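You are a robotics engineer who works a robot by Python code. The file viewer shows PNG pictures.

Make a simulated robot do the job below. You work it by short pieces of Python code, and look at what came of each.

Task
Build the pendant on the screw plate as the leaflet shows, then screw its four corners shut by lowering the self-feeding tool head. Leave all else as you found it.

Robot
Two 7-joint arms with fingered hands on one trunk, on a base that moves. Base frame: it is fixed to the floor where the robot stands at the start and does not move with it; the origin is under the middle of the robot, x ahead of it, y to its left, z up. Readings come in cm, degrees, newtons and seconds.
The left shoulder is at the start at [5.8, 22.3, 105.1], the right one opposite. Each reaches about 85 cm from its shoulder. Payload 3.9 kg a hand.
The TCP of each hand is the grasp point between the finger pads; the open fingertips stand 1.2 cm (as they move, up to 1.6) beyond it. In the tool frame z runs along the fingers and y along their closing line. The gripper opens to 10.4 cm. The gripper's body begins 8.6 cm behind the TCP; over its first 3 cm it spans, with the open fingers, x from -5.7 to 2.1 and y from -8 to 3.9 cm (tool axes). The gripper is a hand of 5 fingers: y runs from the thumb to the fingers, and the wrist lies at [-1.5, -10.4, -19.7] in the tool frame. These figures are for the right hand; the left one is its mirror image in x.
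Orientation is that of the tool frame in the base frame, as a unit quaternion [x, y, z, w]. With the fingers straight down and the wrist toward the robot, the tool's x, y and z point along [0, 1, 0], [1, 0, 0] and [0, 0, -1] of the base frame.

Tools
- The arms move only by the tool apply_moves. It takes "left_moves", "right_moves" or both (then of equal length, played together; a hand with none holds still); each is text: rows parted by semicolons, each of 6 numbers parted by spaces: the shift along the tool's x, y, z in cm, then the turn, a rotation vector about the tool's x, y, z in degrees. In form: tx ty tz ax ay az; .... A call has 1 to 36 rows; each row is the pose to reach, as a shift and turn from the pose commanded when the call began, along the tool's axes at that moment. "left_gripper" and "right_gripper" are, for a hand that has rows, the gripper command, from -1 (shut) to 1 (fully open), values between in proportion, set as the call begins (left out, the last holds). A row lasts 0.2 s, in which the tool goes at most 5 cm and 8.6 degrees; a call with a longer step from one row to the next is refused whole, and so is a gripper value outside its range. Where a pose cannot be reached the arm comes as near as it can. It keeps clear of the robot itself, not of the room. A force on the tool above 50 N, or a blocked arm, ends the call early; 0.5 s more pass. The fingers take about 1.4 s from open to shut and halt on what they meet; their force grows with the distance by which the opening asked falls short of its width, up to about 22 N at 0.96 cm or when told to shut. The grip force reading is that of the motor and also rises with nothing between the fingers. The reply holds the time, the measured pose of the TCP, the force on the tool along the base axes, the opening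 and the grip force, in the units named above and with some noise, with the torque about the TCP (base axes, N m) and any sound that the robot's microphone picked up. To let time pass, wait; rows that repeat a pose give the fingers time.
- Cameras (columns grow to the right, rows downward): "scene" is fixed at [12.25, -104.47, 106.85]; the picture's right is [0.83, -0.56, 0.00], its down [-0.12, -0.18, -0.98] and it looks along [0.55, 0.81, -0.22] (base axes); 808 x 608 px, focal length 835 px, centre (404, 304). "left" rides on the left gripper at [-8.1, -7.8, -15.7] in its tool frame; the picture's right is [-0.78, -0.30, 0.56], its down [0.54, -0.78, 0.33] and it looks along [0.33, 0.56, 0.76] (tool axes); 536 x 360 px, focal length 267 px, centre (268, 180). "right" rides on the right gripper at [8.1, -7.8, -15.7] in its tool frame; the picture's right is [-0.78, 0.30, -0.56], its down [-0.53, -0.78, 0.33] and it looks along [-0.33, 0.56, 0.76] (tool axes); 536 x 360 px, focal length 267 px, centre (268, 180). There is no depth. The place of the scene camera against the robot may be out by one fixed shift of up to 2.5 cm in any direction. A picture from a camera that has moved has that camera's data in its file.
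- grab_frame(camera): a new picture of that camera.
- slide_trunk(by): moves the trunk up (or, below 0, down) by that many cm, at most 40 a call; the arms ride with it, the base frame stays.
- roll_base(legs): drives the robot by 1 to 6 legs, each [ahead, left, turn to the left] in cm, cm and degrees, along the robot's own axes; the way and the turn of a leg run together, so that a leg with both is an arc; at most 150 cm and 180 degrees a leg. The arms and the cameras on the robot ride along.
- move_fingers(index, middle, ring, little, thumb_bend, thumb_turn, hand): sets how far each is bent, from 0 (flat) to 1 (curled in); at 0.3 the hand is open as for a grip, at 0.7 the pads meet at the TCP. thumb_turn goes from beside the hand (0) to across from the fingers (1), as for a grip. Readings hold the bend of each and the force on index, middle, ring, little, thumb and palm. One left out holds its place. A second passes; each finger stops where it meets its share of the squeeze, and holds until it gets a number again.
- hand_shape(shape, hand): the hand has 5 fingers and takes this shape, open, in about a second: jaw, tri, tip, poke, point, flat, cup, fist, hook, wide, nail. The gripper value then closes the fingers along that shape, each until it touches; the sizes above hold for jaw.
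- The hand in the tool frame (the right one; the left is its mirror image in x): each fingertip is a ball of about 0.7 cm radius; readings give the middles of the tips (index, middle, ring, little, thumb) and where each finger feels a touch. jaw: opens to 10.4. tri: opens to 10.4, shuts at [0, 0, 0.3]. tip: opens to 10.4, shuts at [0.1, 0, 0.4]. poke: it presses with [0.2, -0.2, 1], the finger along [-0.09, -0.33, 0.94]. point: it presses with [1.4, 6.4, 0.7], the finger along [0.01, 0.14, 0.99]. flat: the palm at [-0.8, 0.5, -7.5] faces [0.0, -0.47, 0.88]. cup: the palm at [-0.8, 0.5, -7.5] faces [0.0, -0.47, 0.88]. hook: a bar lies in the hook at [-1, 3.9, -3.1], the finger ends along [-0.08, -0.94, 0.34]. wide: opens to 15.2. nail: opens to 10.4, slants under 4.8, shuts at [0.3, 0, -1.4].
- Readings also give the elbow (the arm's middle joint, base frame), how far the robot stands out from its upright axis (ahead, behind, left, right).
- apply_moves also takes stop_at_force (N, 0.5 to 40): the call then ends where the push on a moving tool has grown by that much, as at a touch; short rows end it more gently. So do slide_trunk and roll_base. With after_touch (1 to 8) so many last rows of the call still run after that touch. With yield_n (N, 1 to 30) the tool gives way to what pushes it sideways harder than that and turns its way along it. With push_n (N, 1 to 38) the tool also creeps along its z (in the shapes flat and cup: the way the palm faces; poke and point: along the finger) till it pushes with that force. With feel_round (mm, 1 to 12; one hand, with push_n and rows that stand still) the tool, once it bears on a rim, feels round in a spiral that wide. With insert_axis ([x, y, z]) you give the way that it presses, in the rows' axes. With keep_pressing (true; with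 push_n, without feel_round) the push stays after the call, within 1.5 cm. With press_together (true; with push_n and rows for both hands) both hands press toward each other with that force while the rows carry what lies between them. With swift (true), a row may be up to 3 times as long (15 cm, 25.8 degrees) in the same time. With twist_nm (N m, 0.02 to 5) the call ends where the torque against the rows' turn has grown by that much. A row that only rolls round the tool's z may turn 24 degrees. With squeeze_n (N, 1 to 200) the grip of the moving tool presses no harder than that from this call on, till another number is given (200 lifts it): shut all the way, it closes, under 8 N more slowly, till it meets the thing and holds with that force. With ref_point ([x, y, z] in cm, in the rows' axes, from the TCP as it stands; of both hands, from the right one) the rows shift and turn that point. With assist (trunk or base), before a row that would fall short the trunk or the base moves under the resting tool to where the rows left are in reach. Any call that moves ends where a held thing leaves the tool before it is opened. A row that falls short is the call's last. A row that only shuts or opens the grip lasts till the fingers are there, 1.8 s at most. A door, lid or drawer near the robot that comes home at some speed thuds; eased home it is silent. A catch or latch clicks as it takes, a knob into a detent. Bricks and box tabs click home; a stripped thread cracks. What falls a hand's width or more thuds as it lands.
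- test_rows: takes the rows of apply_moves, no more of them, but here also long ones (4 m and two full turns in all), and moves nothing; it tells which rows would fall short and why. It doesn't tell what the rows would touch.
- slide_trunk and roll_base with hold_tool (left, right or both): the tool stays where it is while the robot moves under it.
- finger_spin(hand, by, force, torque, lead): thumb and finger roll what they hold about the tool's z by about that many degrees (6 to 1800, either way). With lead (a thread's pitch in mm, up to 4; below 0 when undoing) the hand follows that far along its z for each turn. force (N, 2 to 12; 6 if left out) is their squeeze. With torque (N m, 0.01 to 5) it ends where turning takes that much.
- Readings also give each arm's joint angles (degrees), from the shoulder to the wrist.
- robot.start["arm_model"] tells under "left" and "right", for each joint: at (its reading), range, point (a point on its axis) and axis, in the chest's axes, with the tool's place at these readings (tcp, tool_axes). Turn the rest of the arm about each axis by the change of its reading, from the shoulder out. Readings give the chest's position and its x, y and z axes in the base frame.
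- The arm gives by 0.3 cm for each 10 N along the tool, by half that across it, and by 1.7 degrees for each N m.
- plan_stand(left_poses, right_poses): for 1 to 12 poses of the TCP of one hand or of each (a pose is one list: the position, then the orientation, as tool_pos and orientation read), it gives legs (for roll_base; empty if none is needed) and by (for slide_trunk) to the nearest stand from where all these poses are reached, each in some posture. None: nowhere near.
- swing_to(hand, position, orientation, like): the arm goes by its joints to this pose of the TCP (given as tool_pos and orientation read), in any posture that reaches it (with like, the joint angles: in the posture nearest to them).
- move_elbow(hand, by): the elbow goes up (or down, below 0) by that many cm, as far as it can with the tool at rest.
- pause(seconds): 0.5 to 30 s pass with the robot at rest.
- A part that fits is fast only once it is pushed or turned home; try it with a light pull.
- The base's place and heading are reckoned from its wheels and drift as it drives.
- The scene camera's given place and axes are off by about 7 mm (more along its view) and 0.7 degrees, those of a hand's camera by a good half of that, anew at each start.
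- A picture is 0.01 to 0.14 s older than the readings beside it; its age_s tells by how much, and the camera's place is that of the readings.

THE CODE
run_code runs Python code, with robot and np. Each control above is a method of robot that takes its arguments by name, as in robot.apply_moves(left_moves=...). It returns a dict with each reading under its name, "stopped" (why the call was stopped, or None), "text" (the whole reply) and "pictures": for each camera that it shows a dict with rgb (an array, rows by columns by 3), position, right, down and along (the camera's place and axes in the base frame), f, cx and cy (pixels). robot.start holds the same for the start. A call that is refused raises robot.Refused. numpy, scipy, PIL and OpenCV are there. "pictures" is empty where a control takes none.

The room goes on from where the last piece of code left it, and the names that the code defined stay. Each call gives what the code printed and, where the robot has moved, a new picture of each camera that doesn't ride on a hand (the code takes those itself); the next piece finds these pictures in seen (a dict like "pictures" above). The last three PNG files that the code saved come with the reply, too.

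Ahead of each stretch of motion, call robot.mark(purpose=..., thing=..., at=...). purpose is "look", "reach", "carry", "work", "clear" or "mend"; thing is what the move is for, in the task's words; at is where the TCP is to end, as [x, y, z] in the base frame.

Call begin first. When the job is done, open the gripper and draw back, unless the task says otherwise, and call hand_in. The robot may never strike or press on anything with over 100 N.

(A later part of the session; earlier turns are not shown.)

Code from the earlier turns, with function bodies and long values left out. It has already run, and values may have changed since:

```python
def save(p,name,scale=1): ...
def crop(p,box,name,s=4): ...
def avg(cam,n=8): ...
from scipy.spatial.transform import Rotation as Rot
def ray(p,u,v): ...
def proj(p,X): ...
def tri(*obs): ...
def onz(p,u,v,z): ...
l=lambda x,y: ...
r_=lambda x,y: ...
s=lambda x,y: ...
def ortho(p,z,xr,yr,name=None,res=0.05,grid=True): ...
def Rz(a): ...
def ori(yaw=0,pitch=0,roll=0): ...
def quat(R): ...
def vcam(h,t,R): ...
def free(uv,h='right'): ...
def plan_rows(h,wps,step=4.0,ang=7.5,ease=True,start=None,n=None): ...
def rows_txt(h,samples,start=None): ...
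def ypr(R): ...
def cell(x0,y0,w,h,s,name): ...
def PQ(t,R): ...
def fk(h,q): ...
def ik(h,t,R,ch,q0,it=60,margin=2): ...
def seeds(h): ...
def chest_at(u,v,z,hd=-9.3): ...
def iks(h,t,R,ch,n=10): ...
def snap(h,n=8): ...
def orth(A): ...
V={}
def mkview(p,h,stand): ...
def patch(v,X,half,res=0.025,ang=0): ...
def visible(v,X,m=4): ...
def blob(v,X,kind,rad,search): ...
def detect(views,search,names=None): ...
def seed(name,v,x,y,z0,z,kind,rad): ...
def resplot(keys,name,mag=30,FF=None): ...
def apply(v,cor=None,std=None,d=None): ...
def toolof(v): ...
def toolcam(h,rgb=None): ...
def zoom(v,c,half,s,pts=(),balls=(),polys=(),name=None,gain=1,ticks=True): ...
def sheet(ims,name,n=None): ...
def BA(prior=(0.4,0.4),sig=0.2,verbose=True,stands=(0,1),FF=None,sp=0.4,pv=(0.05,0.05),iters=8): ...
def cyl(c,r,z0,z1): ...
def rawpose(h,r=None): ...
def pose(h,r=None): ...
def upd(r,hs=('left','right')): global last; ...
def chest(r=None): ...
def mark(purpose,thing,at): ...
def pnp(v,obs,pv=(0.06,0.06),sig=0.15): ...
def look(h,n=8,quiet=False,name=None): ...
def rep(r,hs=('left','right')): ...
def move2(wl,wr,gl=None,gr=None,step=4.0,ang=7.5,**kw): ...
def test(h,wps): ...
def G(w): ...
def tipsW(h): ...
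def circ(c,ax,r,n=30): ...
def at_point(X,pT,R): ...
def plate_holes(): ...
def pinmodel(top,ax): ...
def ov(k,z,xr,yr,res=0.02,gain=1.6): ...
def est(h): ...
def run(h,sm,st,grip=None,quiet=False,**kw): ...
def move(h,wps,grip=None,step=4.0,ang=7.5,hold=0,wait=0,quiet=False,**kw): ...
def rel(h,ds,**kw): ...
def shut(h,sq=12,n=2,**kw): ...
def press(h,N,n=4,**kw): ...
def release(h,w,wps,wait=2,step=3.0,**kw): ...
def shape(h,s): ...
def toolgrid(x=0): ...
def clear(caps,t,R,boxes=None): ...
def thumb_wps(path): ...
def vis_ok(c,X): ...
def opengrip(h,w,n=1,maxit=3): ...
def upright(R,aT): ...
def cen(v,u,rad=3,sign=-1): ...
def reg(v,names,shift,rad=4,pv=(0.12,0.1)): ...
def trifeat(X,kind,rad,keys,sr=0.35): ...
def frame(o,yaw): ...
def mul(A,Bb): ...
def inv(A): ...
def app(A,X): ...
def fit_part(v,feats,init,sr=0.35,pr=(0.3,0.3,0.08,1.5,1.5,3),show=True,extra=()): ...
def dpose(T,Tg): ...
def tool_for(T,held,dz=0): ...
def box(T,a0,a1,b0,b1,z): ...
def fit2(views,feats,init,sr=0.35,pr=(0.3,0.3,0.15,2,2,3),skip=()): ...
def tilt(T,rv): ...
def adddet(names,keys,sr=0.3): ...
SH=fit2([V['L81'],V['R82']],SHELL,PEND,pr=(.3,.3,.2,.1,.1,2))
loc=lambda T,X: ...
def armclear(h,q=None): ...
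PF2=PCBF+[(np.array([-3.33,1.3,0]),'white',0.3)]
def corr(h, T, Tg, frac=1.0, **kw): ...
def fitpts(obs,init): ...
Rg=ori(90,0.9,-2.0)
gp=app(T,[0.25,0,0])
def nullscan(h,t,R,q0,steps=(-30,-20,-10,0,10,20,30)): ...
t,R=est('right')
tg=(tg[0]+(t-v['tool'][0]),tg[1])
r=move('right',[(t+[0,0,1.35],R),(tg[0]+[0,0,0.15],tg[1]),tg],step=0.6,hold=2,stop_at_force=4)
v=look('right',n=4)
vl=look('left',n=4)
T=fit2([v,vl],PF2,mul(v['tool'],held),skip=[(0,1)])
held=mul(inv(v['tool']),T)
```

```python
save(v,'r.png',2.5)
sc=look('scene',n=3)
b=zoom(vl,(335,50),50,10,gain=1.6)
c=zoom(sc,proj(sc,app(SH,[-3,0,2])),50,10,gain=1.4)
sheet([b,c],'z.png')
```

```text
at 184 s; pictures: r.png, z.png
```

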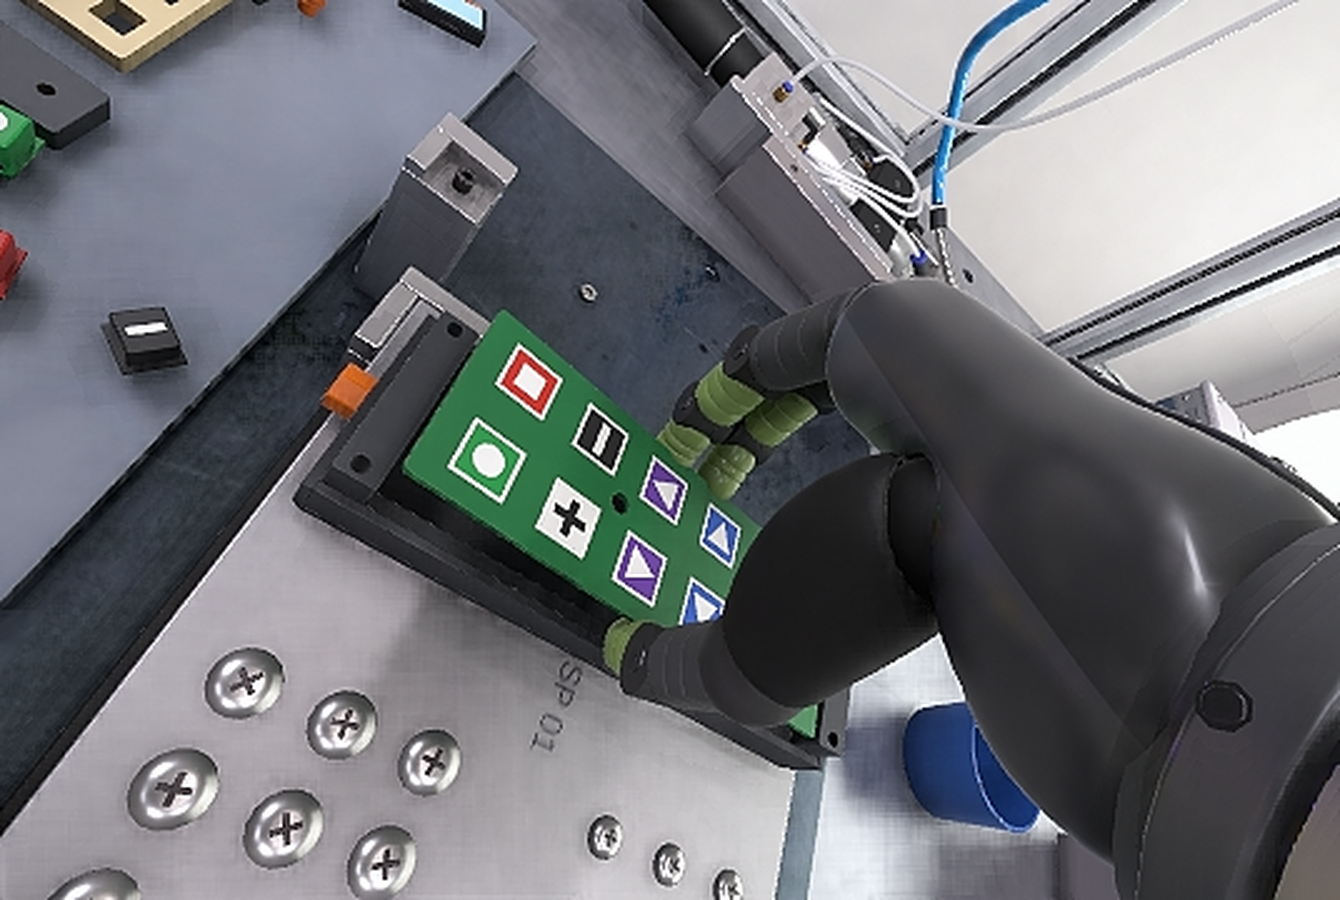

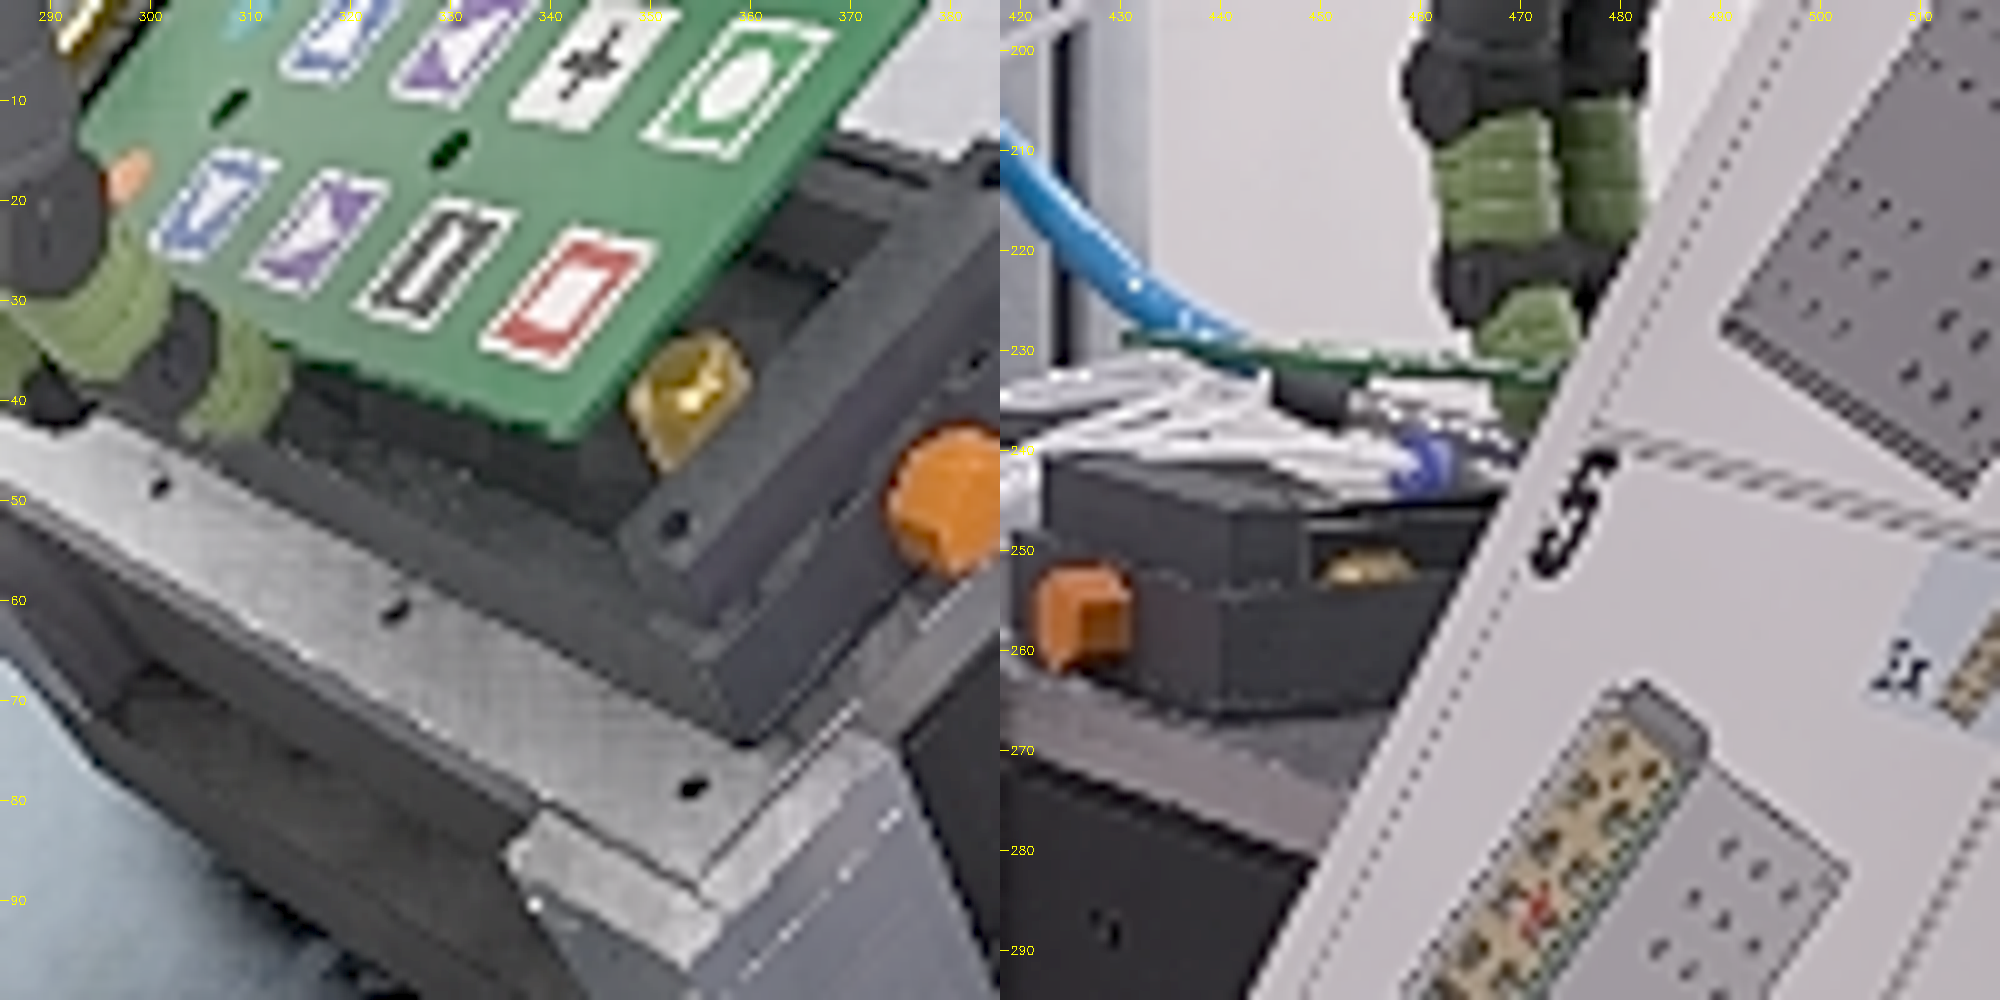

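```python
ob=[(v,np.array([a,b,0]),np.array(o)/2.5) for (a,b),o in {(-5.84,1.3):(531,381),(-5.84,-1.3):(488,461),(-3.33,-1.3):(569,517),(-3.33,1.3):(602,438),(-2.08,0):(619,502)}.items()]
ob+=[(vl,np.array([a,b,0]),np.array([285,0])+np.array(o)/10) for (a,b),o in {(-5.84,1.3):(570,298),(-5.84,-1.3):(737,88),(-3.33,-1.3):(590,65),(-3.33,1.3):(438,264),(-2.08,0):(449,151),(2.88,0):(230,108)}.items()]
T=fitpts(ob,T);print(dpose(T,SH))
T=fit2([v,vl],PF2,T,sr=0.25,pr=(0.3,0.3,0.3,4,4,4),skip=[(0,1)]);print(dpose(T,SH))
held=mul(inv(v['tool']),T);print(held)
for X in [(-7.3,2.6,0),(-7.3,-2.6,0),(7.3,2.6,0),(7.3,-2.6,0),(-2.08,0,-.16),(2.88,0,-.16)]: print(X,loc(SH,app(T,X)))
pl=[box(T,-7.3,7.3,-2.6,2.6,0)]+[box(T,a-.78,a+.78,b-.78,b+.78,0) for a in (-5.84,-3.33,-.83,1.68) for b in (-1.3,1.3)]
sheet([zoom(v,(245,210),100,5,polys=pl,gain=1.6),zoom(vl,(335,50),50,10,polys=pl,gain=1.6)],'z.png')
print([loc(T,x) for x in tipsW('right')]);print(r['right_fingertips'])
```

```text
rms 0.25341365272523747
[-0.05  0.05  3.48 -2.06  7.45  0.73]
fit d [ 0.02 -0.04 -0.   -1.1  -0.01 -0.28] res {(0, 0): 0.41, (0, 4): 0.11, (0, 5): 0.23, (0, 6): 0.11, (0, 7): 0.11, (1, 0): 0.07, (1, 1): 0.18, (1, 2): 0.22, (1, 4): 0.09, (1, 5): 0.1, (1, 6): 0.04, (1, 7): 0.25}
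[-0.03  0.02  3.48 -3.13  7.45  0.38]
(array([ 0.12, -0.27, -0.23]), array([[-0.99,  0.02, -0.16],
       [ 0.  ,  1.  ,  0.08],
       [ 0.16,  0.08, -0.98]]))
(-7.3, 2.6, 0) [-7.29  2.59  4.28]
(-7.3, -2.6, 0) [-7.24 -2.6   4.56]
(7.3, 2.6, 0) [7.18 2.63 2.39]
(7.3, -2.6, 0) [ 7.24 -2.56  2.67]
(-2.08, 0, -0.16) [-2.11  0.    3.59]
(2.88, 0, -0.16) [2.81 0.02 2.94]
[array([-0.61,  3.13, -0.42]), array([ 1.09,  3.12, -0.3 ]), array([ 1.52, -0.79,  6.5 ]), array([ 2.58, -1.07,  7.1 ]), array([ 0.18, -2.79, -0.8 ])]
[[0.83, 2.81, 0.35], [-0.86, 2.81, 0.5], [-2.43, -0.51, -6.44], [-3.58, -0.73, -6.89], [0.02, -3.12, 0.36]]
at 184 s; pictures: z.png
```

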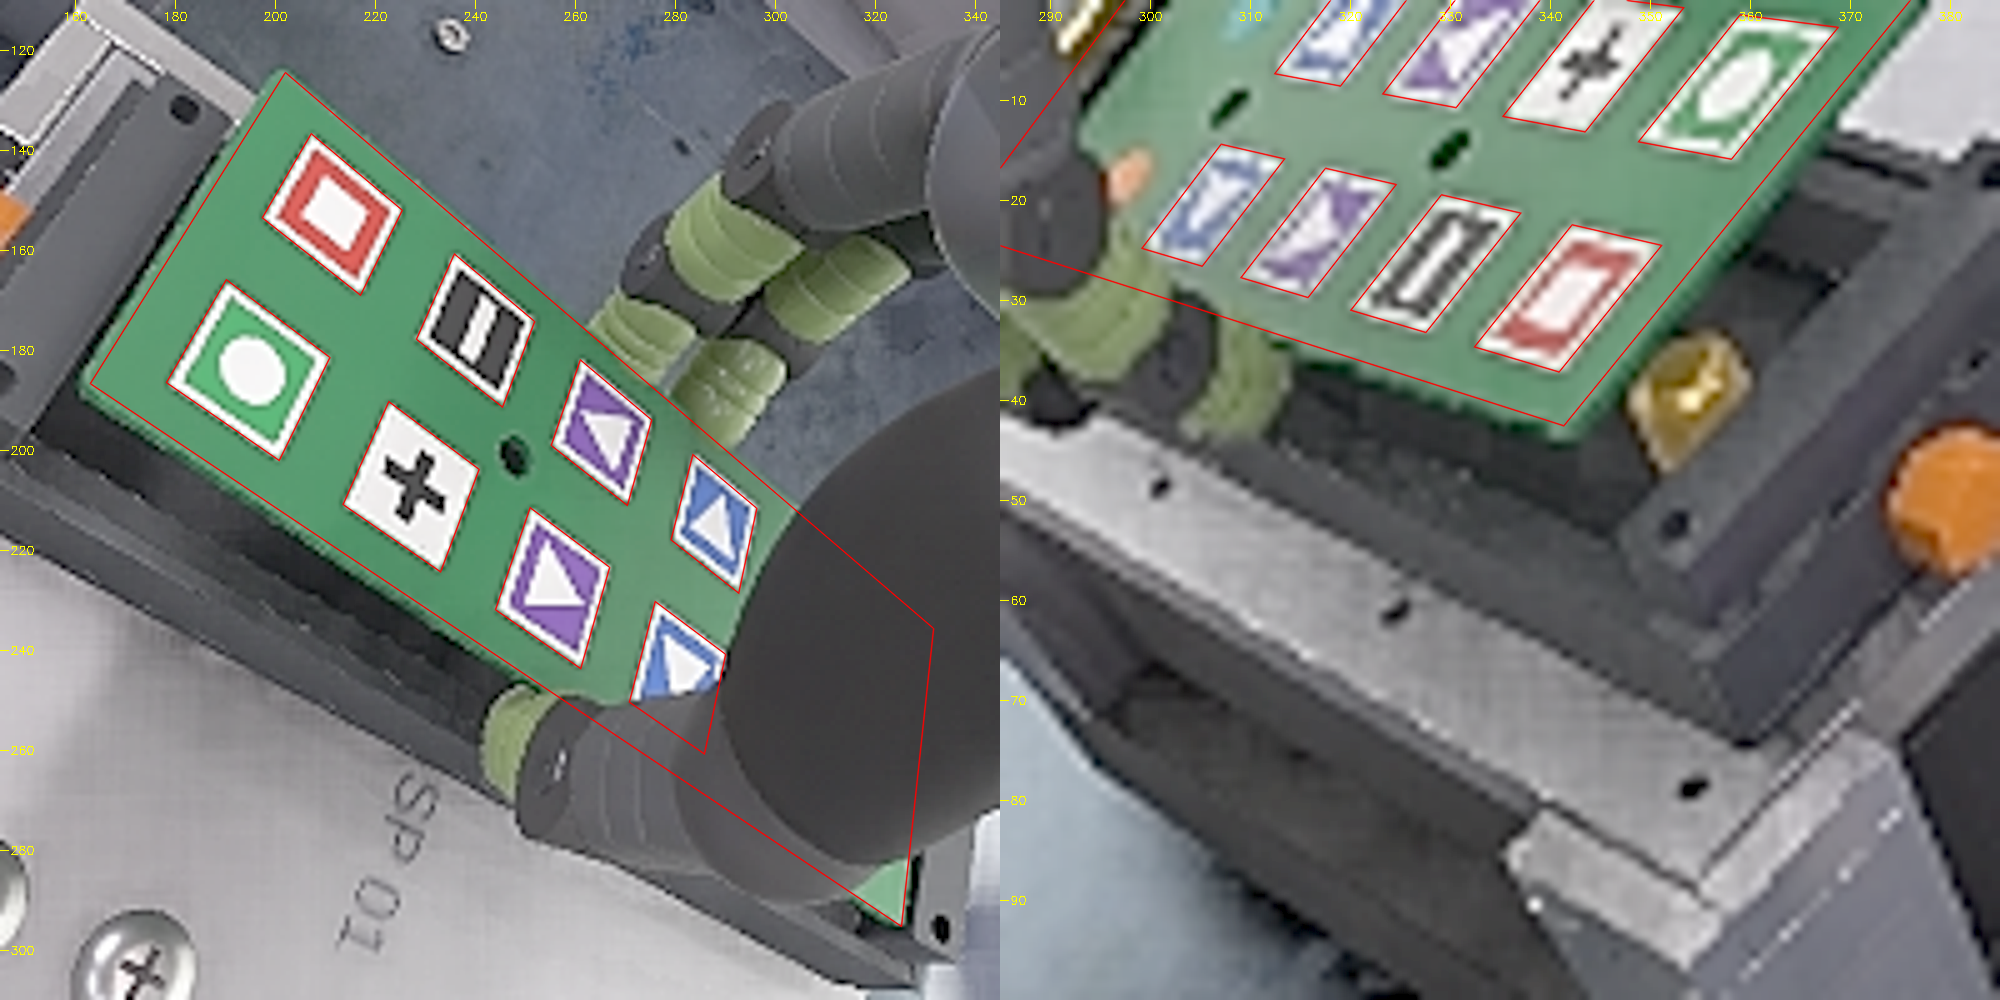

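```python
print(list(V.keys())[-25:])
ims=[]
for k,X in [('R99',(-2.1,0,2.4)),('R102',(-2.1,0,2.4)),('R102',(2.9,0,2.4)),('R106',(2.9,0,2.4)),('L100',(-2.1,0,2.4)),('L97',(2.9,0,2.4))]:
    w=V[k];c=proj(w,app(SH,X))
    ims.append(zoom(w,c,16,16,balls=[(app(SH,[X[0],0,2.3]),0.2)],gain=2.0))
sheet(ims,'z.png',3)
w=V['R102'];
ls=[app(SH,[[-7.4,b,z],[-4.5,b,z]]) for b,z in [(3,1.65),(2.7,1.8),(2.7,1.5),(2.2,1.5)]]
a=zoom(w,proj(w,app(SH,[-5,2.5,1.6])),30,16,polys=ls,gain=2.4)
w=V['R99'];b=zoom(w,proj(w,app(SH,[-5,2.5,1.6])),30,16,gain=2.4)
sheet([a,b],'z2.png')
```

```text
['L88', 'R89', 'R90', 'L91', 'L92', 'S93', 'R94', 'L95', 'R96', 'L97', 'S98', 'R99', 'L100', 'S101', 'R102', 'L103', 'S104', 'R105', 'R106', 'L107', 'R108', 'L109', 'R110', 'L111', 'S112']
at 184 s; pictures: z.png, z2.png
```

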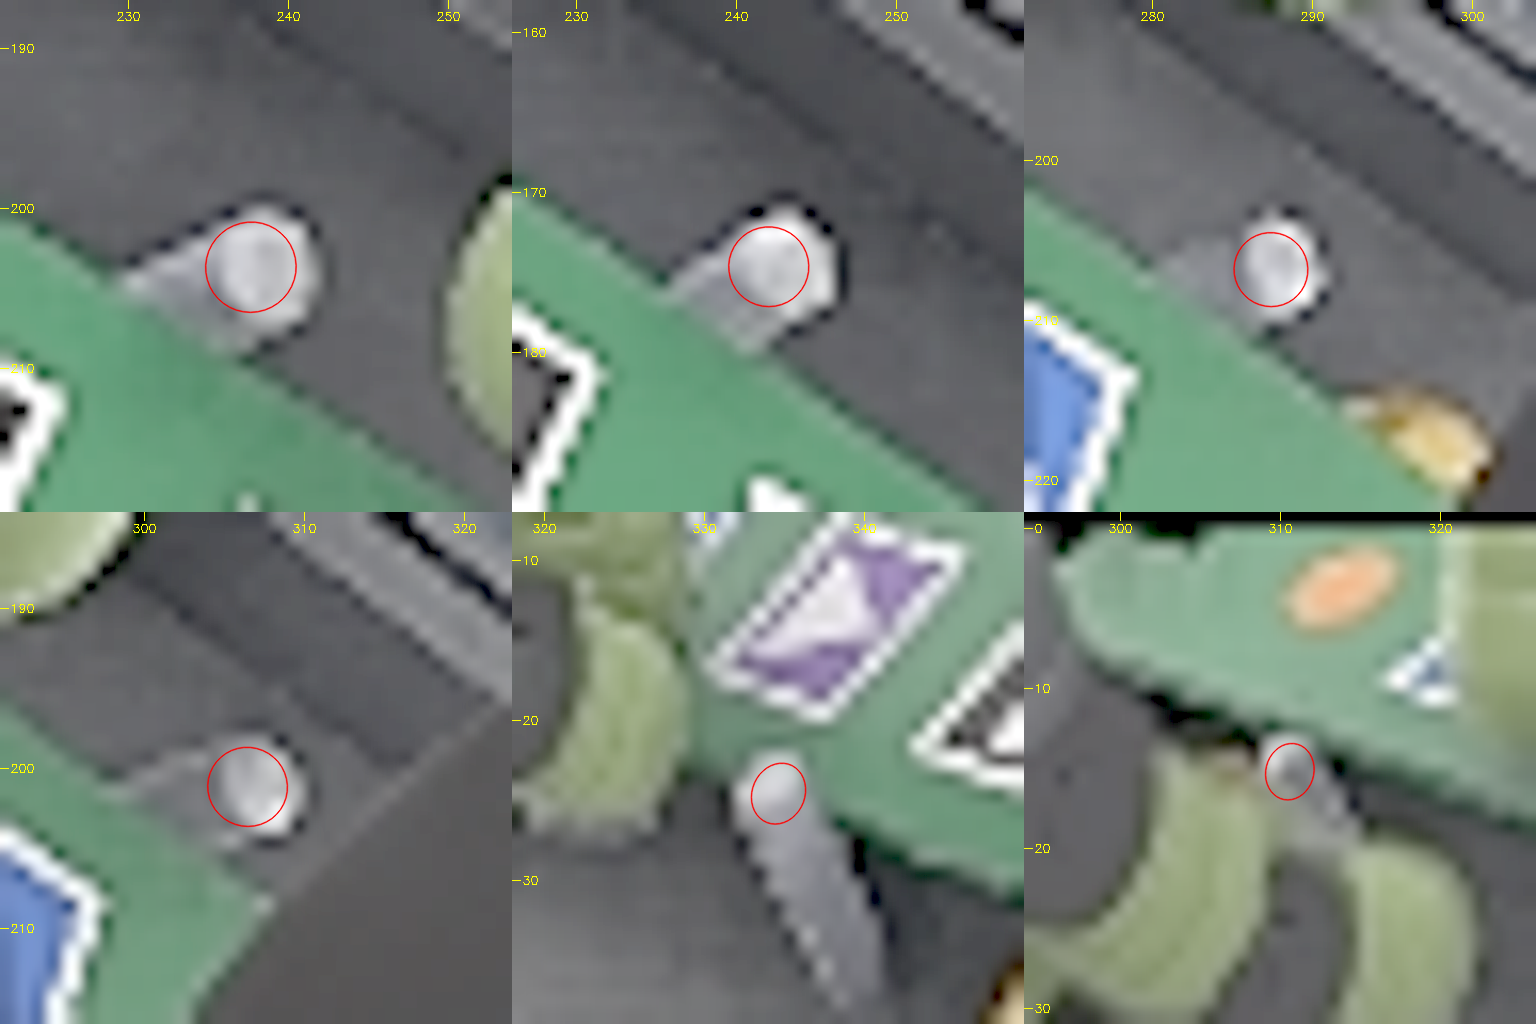

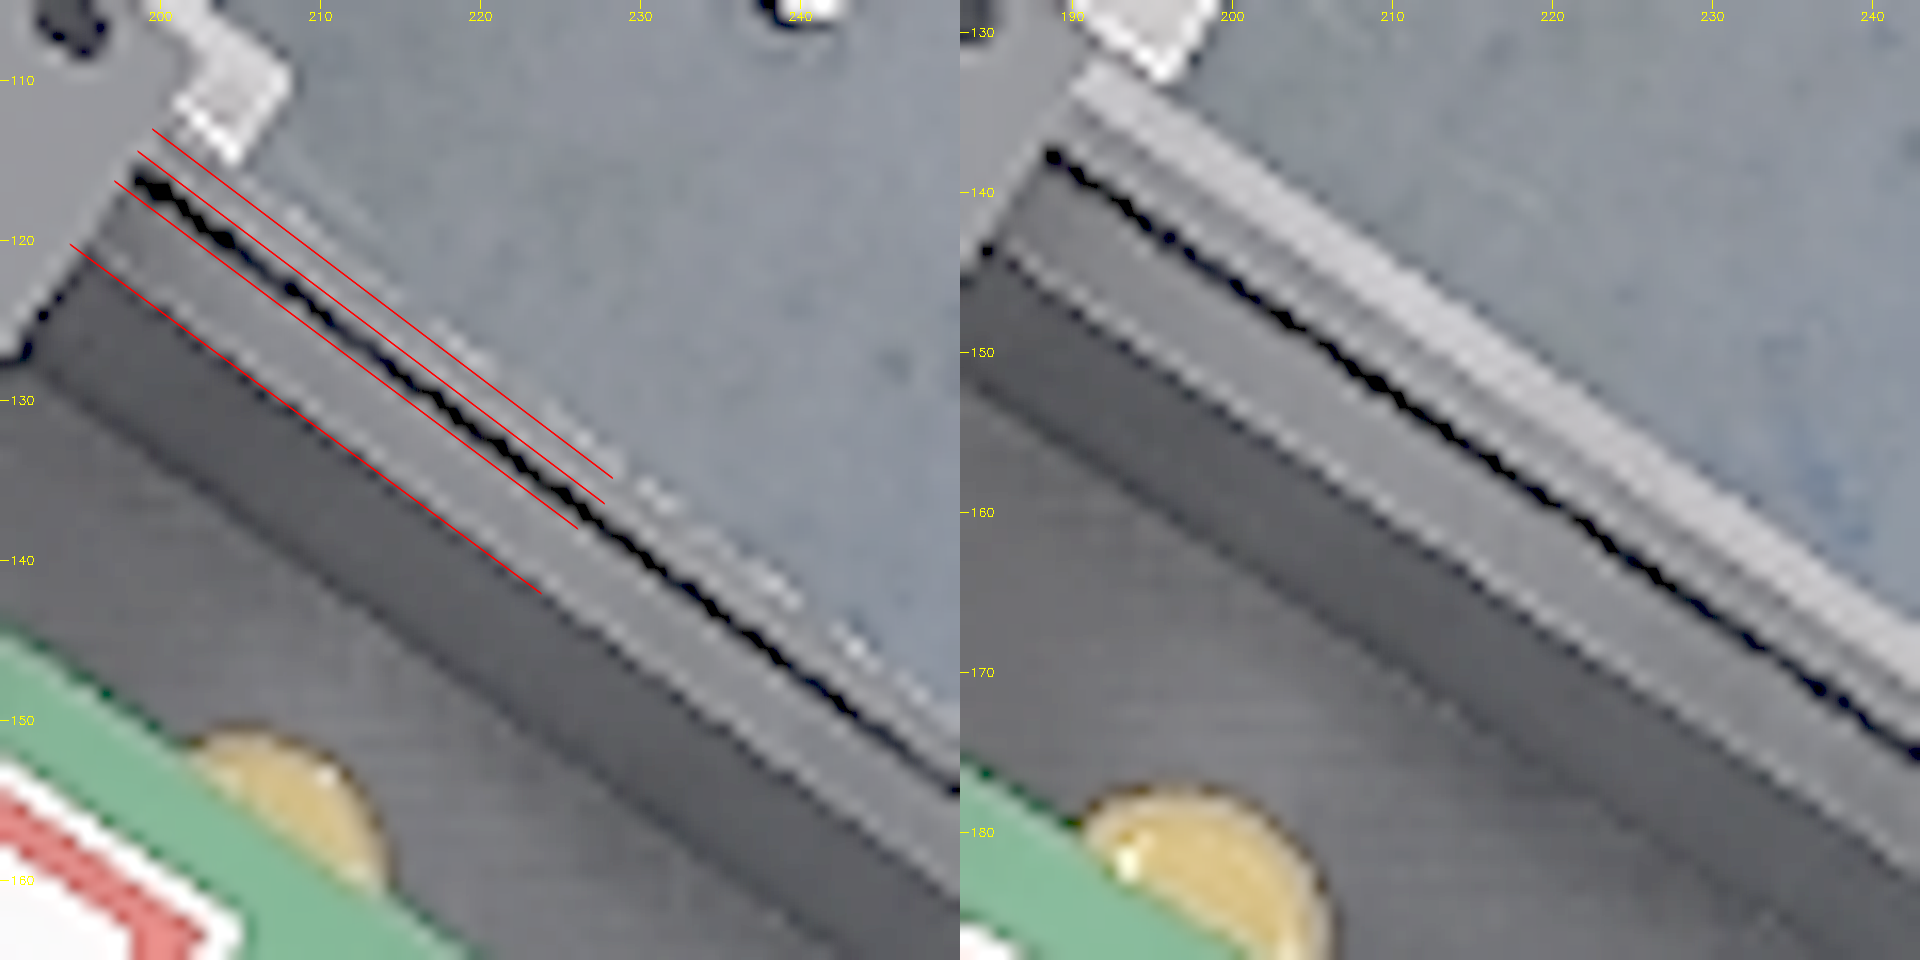

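```python
Rt=SH[1]@Rot.from_euler('y',9.0,degrees=True).as_matrix()@Rot.from_euler('x',-5.3,degrees=True).as_matrix()
Xh=np.array([2.88,0,-.16]);Tg=(app(SH,[2.88,0.0,2.45])-Rt@Xh,Rt)
print(dpose(Tg,SH),[loc(SH,app(Tg,X)) for X in [(7.3,2.6,-.16),(7.3,-2.6,-.16),(-2.08,0,-.16)]])
r=corr('right',T,Tg,step=0.17,ang=1.0,hold=2,stop_at_force=4)
v=look('right',n=4);vl=look('left',n=4)
T=fit2([v,vl],PF2,mul(v['tool'],held),pr=(0.3,0.3,0.3,4,4,4),skip=[(0,1)]);print(dpose(T,SH))
for X in [(7.3,2.6,-.16),(7.3,-2.6,-.16),(-2.08,0,-.16),(2.88,0,-.16)]: print(X,loc(SH,app(T,X)))
print([loc(SH,x) for x in tipsW('right')])
pl=[box(T,-7.3,7.3,-2.6,2.6,0)]+[box(T,a-.78,a+.78,b-.78,b+.78,0) for a in (-5.84,-3.33,-.83,1.68) for b in (-1.3,1.3)]
sheet([zoom(v,(245,210),100,5,polys=pl,gain=1.6),zoom(vl,(335,50),50,10,polys=pl,gain=1.6)],'z.png')
```

```text
[ 0.06  0.01  3.06 -5.27  9.    0.41] [array([7.21, 2.59, 1.52]), array([ 7.28, -2.59,  2.  ]), array([-2.02,  0.  ,  3.23])]
right t=185.2 [86.54 -9.65 91.94] ypr [89.91 -0.2  -0.36] F [0.26 0.25 0.6 ] T [ 0.04 -0.   -0.03] w 4.51 g 4.8 ff [1.9, 4.5, 0.0, 0.0, 4.4, 0.0] q [88.5, 9.0, -96.2, 39.3, 127.1, -66.1, -69.1] elb [ 60.67 -33.39 115.58]
  >> right_mean force [0.18, -0.3, 0.98]
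  >> right_touch [[0.91, 2.58, 0.05], [-0.99, 2.52, 0.72], None, None, [0.07, -2.78, -0.16]]
R113 n 6 med 0.14 d [-0.17  0.16  0.    0.05  0.05  0.02] tool [86.52 -9.52 91.89] [89.82 -0.15 -0.23] raw-tool [ 0.01 -0.12  0.05]
L114 n 21 med 0.12 d [ 0.09 -0.02 -0.09 -0.02  0.04  0.06] tool [65.85  9.03 97.92] [-14.81  -0.03   0.16] raw-tool [ 0.05 -0.03 -0.03]
fit d [ 0.    0.    0.03  0.15 -0.3   0.03] res {(0, 0): 0.58, (0, 4): 0.05, (0, 5): 0.14, (0, 6): 0.11, (0, 7): 0.14, (1, 0): 0.18, (1, 1): 0.2, (1, 2): 0.11, (1, 4): 0.09, (1, 5): 0.2, (1, 6): 0.13, (1, 7): 0.12}
[ 0.12 -0.03  3.11 -4.84  8.72  0.47]
(7.3, 2.6, -0.16) [7.27 2.56 1.63]
(7.3, -2.6, -0.16) [ 7.35 -2.62  2.06]
(-2.08, 0, -0.16) [-1.96 -0.04  3.27]
(2.88, 0, -0.16) [ 2.94 -0.03  2.52]
[array([-0.59,  3.05,  2.5 ]), array([1.1 , 3.05, 2.35]), array([ 2.64, -0.25,  9.31]), array([ 3.79, -0.47,  9.76]), array([ 0.21, -2.88,  2.51])]
at 185 s; pictures: scene, z.png
```

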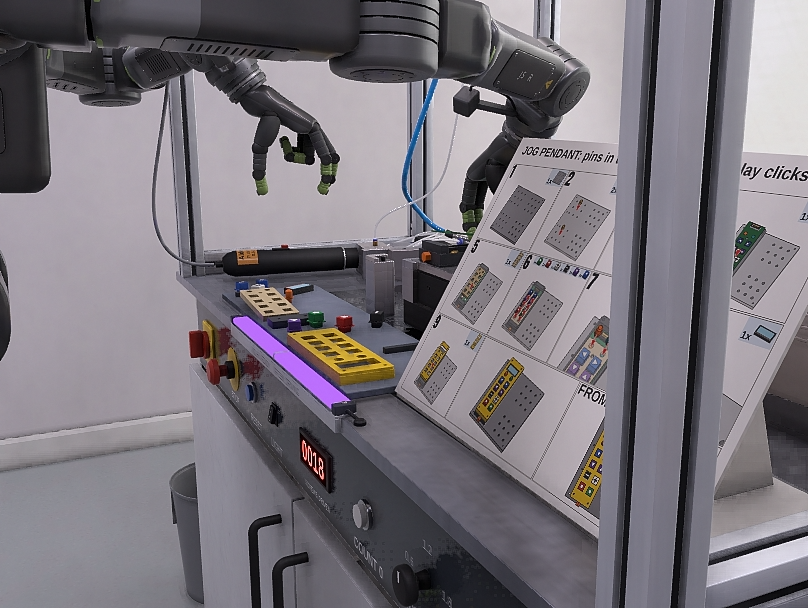

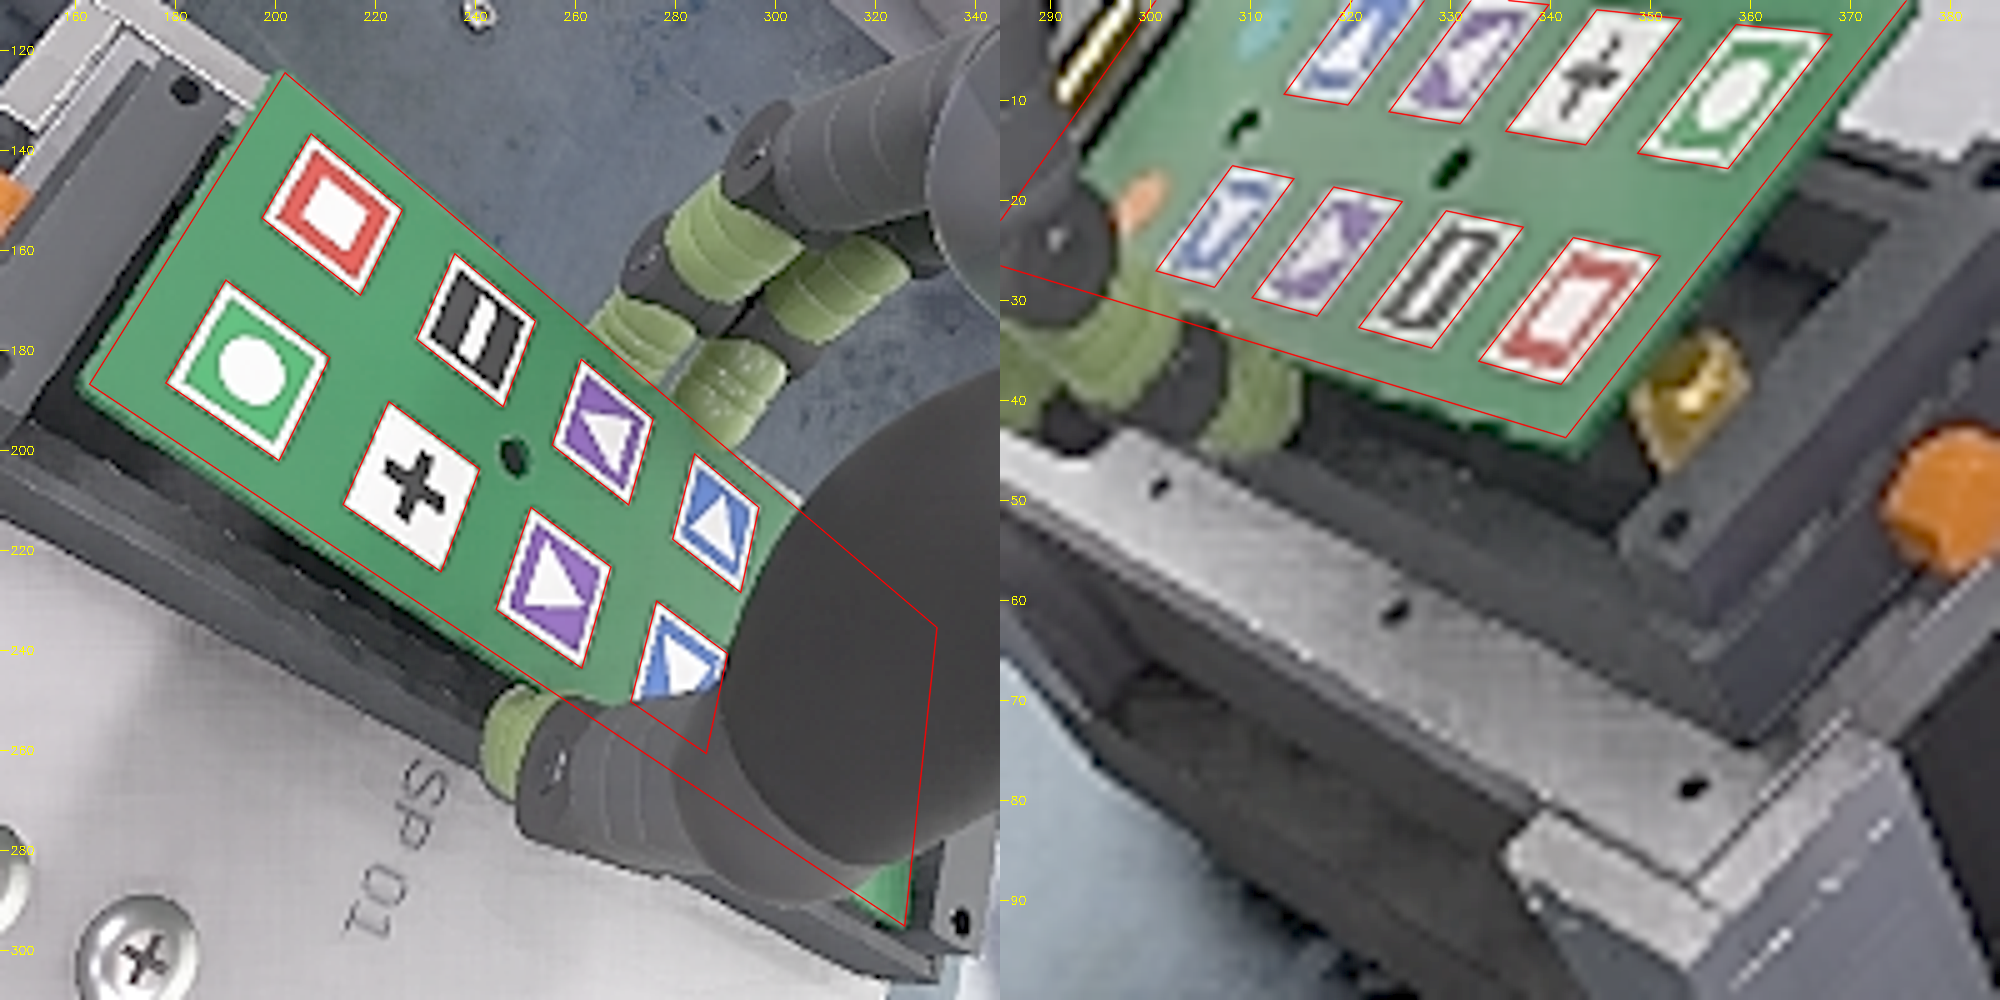

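```python
st=est('right');Rn=Rot.from_euler('x',1.2,degrees=True).as_matrix()@st[1]
r=move('right',[(st[0]+[-0.03,0.02,-0.11],Rn)],hold=1,stop_at_force=5)
mark('clear','green circuit board',st[0]+[0,0,4])
r=opengrip('right',5.6,n=2,maxit=1)
rep(r,('right',))
v=look('right',n=4);vl=look('left',n=4)
sheet([zoom(v,(245,210),100,5,gain=1.6),zoom(vl,(335,50),50,10,gain=1.6)],'z.png')
```

```text
right t=186.1 [86.43 -9.47 91.77] ypr [89.68  0.68  0.17] F [ 1.1  -0.53  4.4 ] T [-0.03  0.05  0.07] w 3.87 g 4.8 ff [2.9, 2.7, 0.1, 0.0, 5.8, 0.0] q [88.0, 9.0, -95.5, 38.7, 127.6, -66.4, -69.6] elb [ 61.11 -33.12 115.33]
  >> right_touch [[1.14, 2.51, 0.9], [-1.06, 2.21, 0.51], None, None, [0.34, -3.05, 1.12]]
open 187.9 5.52 0.0 [0.0, 0.1, 0.0, 0.0, 0.0, 0.1] [0.89, 3.49, 0.4] [0.02, -3.57, 0.33]
right t=187.9 [86.48 -9.48 91.76] ypr [89.68  0.68  0.17] F [ 0.19 -0.58 -0.9 ] T [ 0.02  0.01 -0.02] w 5.52 g 0.0 ff [0.0, 0.1, 0.0, 0.0, 0.0, 0.1] q [88.1, 9.1, -95.5, 38.7, 127.5, -66.4, -69.6] elb [ 61.11 -33.12 115.33]
  >> right_mean force [0.04, 0.05, -0.02]
R115 n 6 med 0.11 d [-0.11  0.06 -0.09  0.06  0.01  0.02] tool [86.52 -9.45 91.87] [89.81  0.68  0.14] raw-tool [-0.04 -0.03 -0.11]
L116 n 19 med 0.11 d [ 0.1  -0.02 -0.09 -0.02  0.06  0.06] tool [65.86  9.04 97.91] [-14.82  -0.04   0.14] raw-tool [ 0.05 -0.03 -0.02]
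at 188 s; pictures: scene, z.png
```

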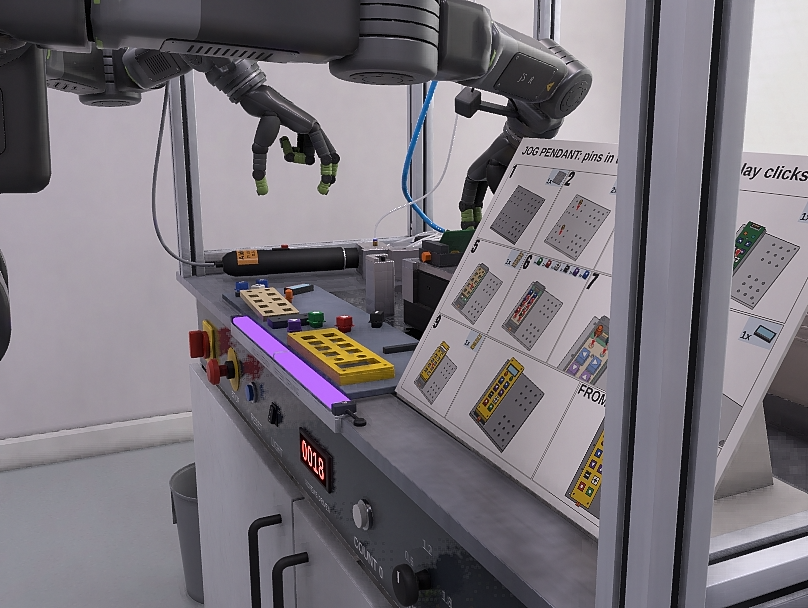

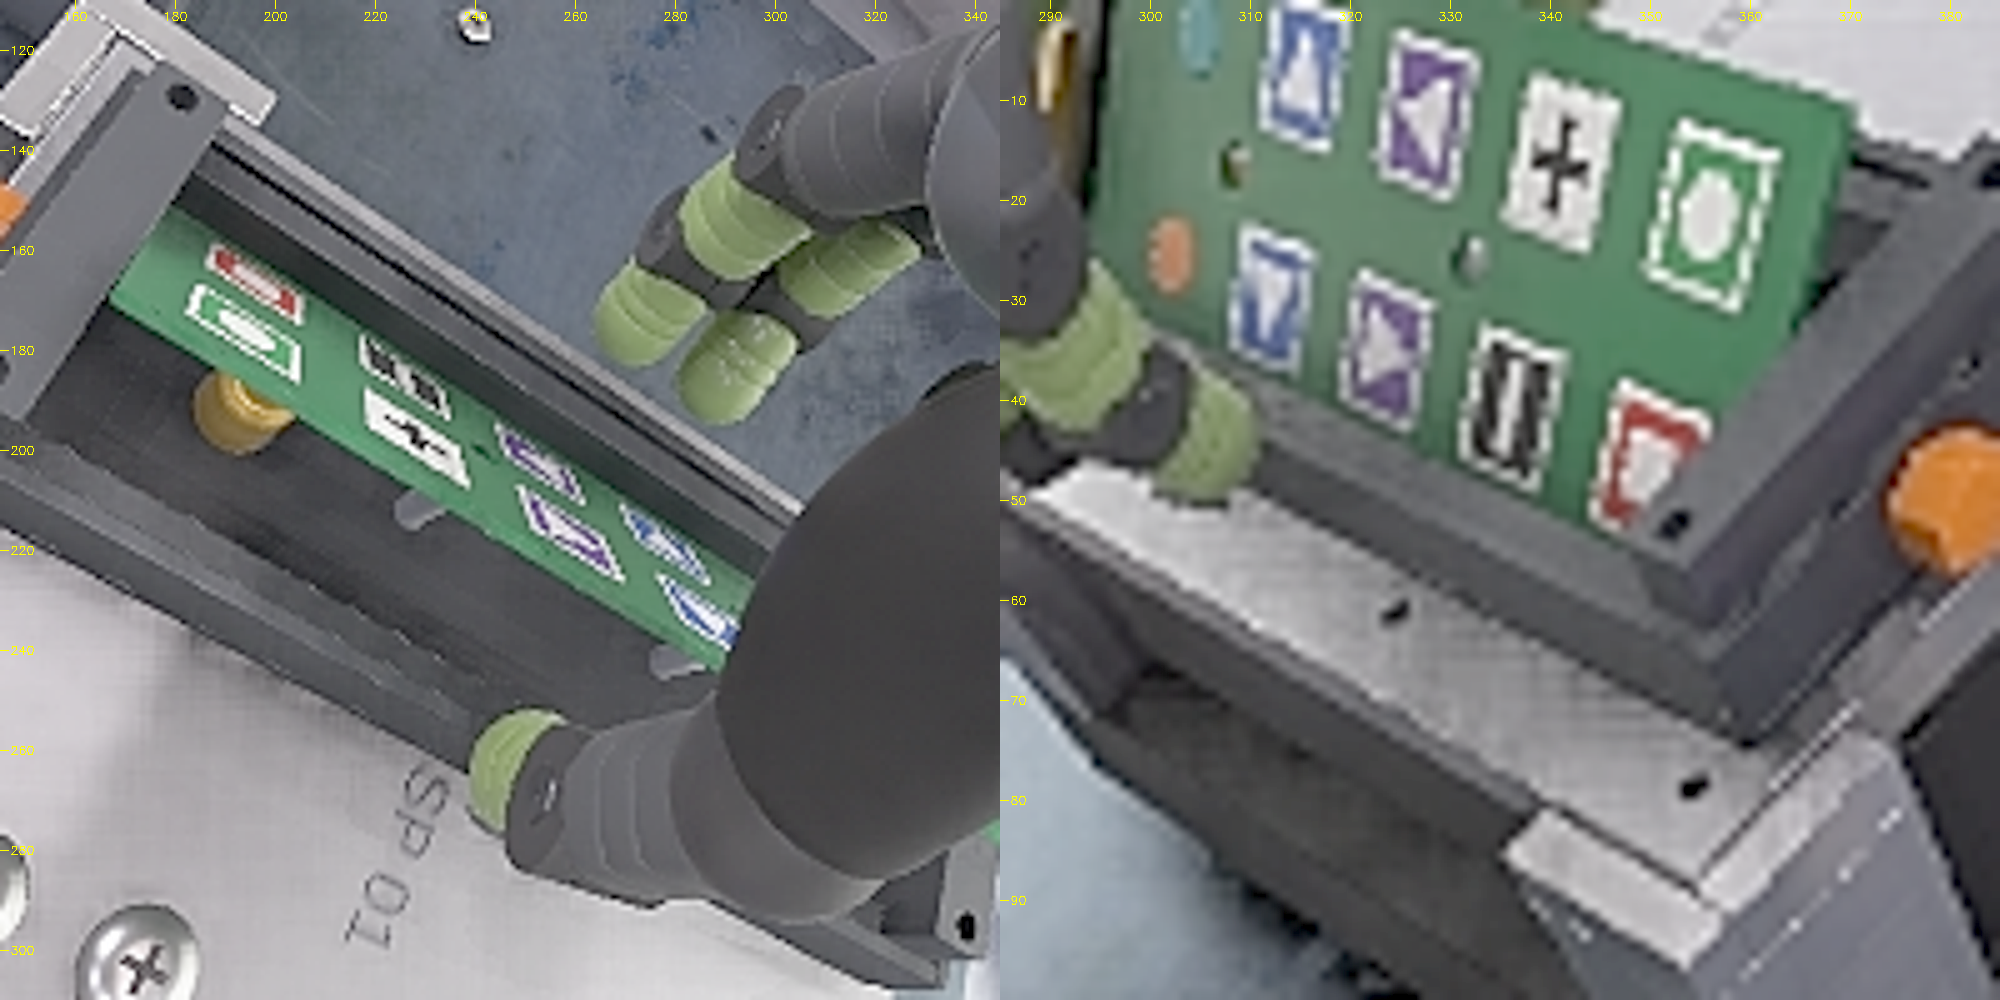

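```python
ob=[(v,np.array([a,b,0]),np.array([145,110])+np.array(o)/5) for (a,b),o in {(-5.84,1.3):(256,284),(-5.84,-1.3):(245,331),(-3.33,-1.3):(415,438),(-3.33,1.3):(405,378),(-2.08,0):(481,451)}.items()]
ob+=[(vl,np.array([a,b,0]),np.array([285,0])+np.array(o)/10) for (a,b),o in {(-5.84,1.3):(652,465),(-5.84,-1.3):(712,215),(-3.33,-1.3):(560,165),(-3.33,1.3):(513,408),(-2.08,0):(470,260),(2.88,0):(236,165),(3.98,1.3):(170,255),(3.98,-1.29):(198,35)}.items()]
T=fitpts(ob,(SH[0]+[0,0,2.6],Rot.from_euler('x',-45,degrees=True).as_matrix()));print(dpose(T,SH))
for X in [(7.3,2.6,-.16),(7.3,-2.6,0),(-7.3,2.6,-.16),(-7.3,-2.6,0),(-2.08,0,-.16),(2.88,0,-.16),(-2.08,0,0),(2.88,0,0)]: print(X,loc(SH,app(T,X)))
print('peg tips in PCB frame',[loc(T,app(SH,[a,0,2.36])) for a in (-2.1,2.9)], 'pin heads',[loc(T,app(SH,[a,0,1.6])) for a in (-5,5)])
print([loc(SH,x) for x in tipsW('right')])
pl=[box(T,-7.3,7.3,-2.6,2.6,0)]+[box(T,a-.78,a+.78,b-.78,b+.78,0) for a in (-5.84,-3.33,-.83,1.68) for b in (-1.3,1.3)]
sc=look('scene')
sheet([zoom(v,(245,210),100,5,polys=pl,gain=1.6),zoom(vl,(335,50),50,10,polys=pl,gain=1.6)],'z.png')
zoom(sc,proj(sc,app(SH,[-3,0,2])),50,10,polys=pl[:1],gain=1.4,name='s.png');
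```

```text
rms 0.19027680515527823
[  0.     0.37   2.45 -47.03  -0.05  -0.06]
(7.3, 2.6, -0.16) [7.31 2.03 0.45]
(7.3, -2.6, 0) [ 7.3  -1.4   4.37]
(-7.3, 2.6, -0.16) [-7.29  2.02  0.42]
(-7.3, -2.6, 0) [-7.3  -1.41  4.33]
(-2.08, 0, -0.16) [-2.07  0.25  2.33]
(2.88, 0, -0.16) [2.89 0.25 2.35]
(-2.08, 0, 0) [-2.08  0.37  2.44]
(2.88, 0, 0) [2.88 0.37 2.45]
peg tips in PCB frame [array([-2.11, -0.19, -0.33]), array([ 2.89, -0.18, -0.34])] pin heads [array([-5.01,  0.36, -0.84]), array([ 4.99,  0.38, -0.86])]
[array([-0.66,  3.81,  2.48]), array([1.09, 3.83, 2.48]), array([ 2.76, -0.42,  8.39]), array([ 3.84, -0.58,  9.02]), array([ 0.2 , -3.25,  2.47])]
at 188 s; pictures: z.png, s.png
```

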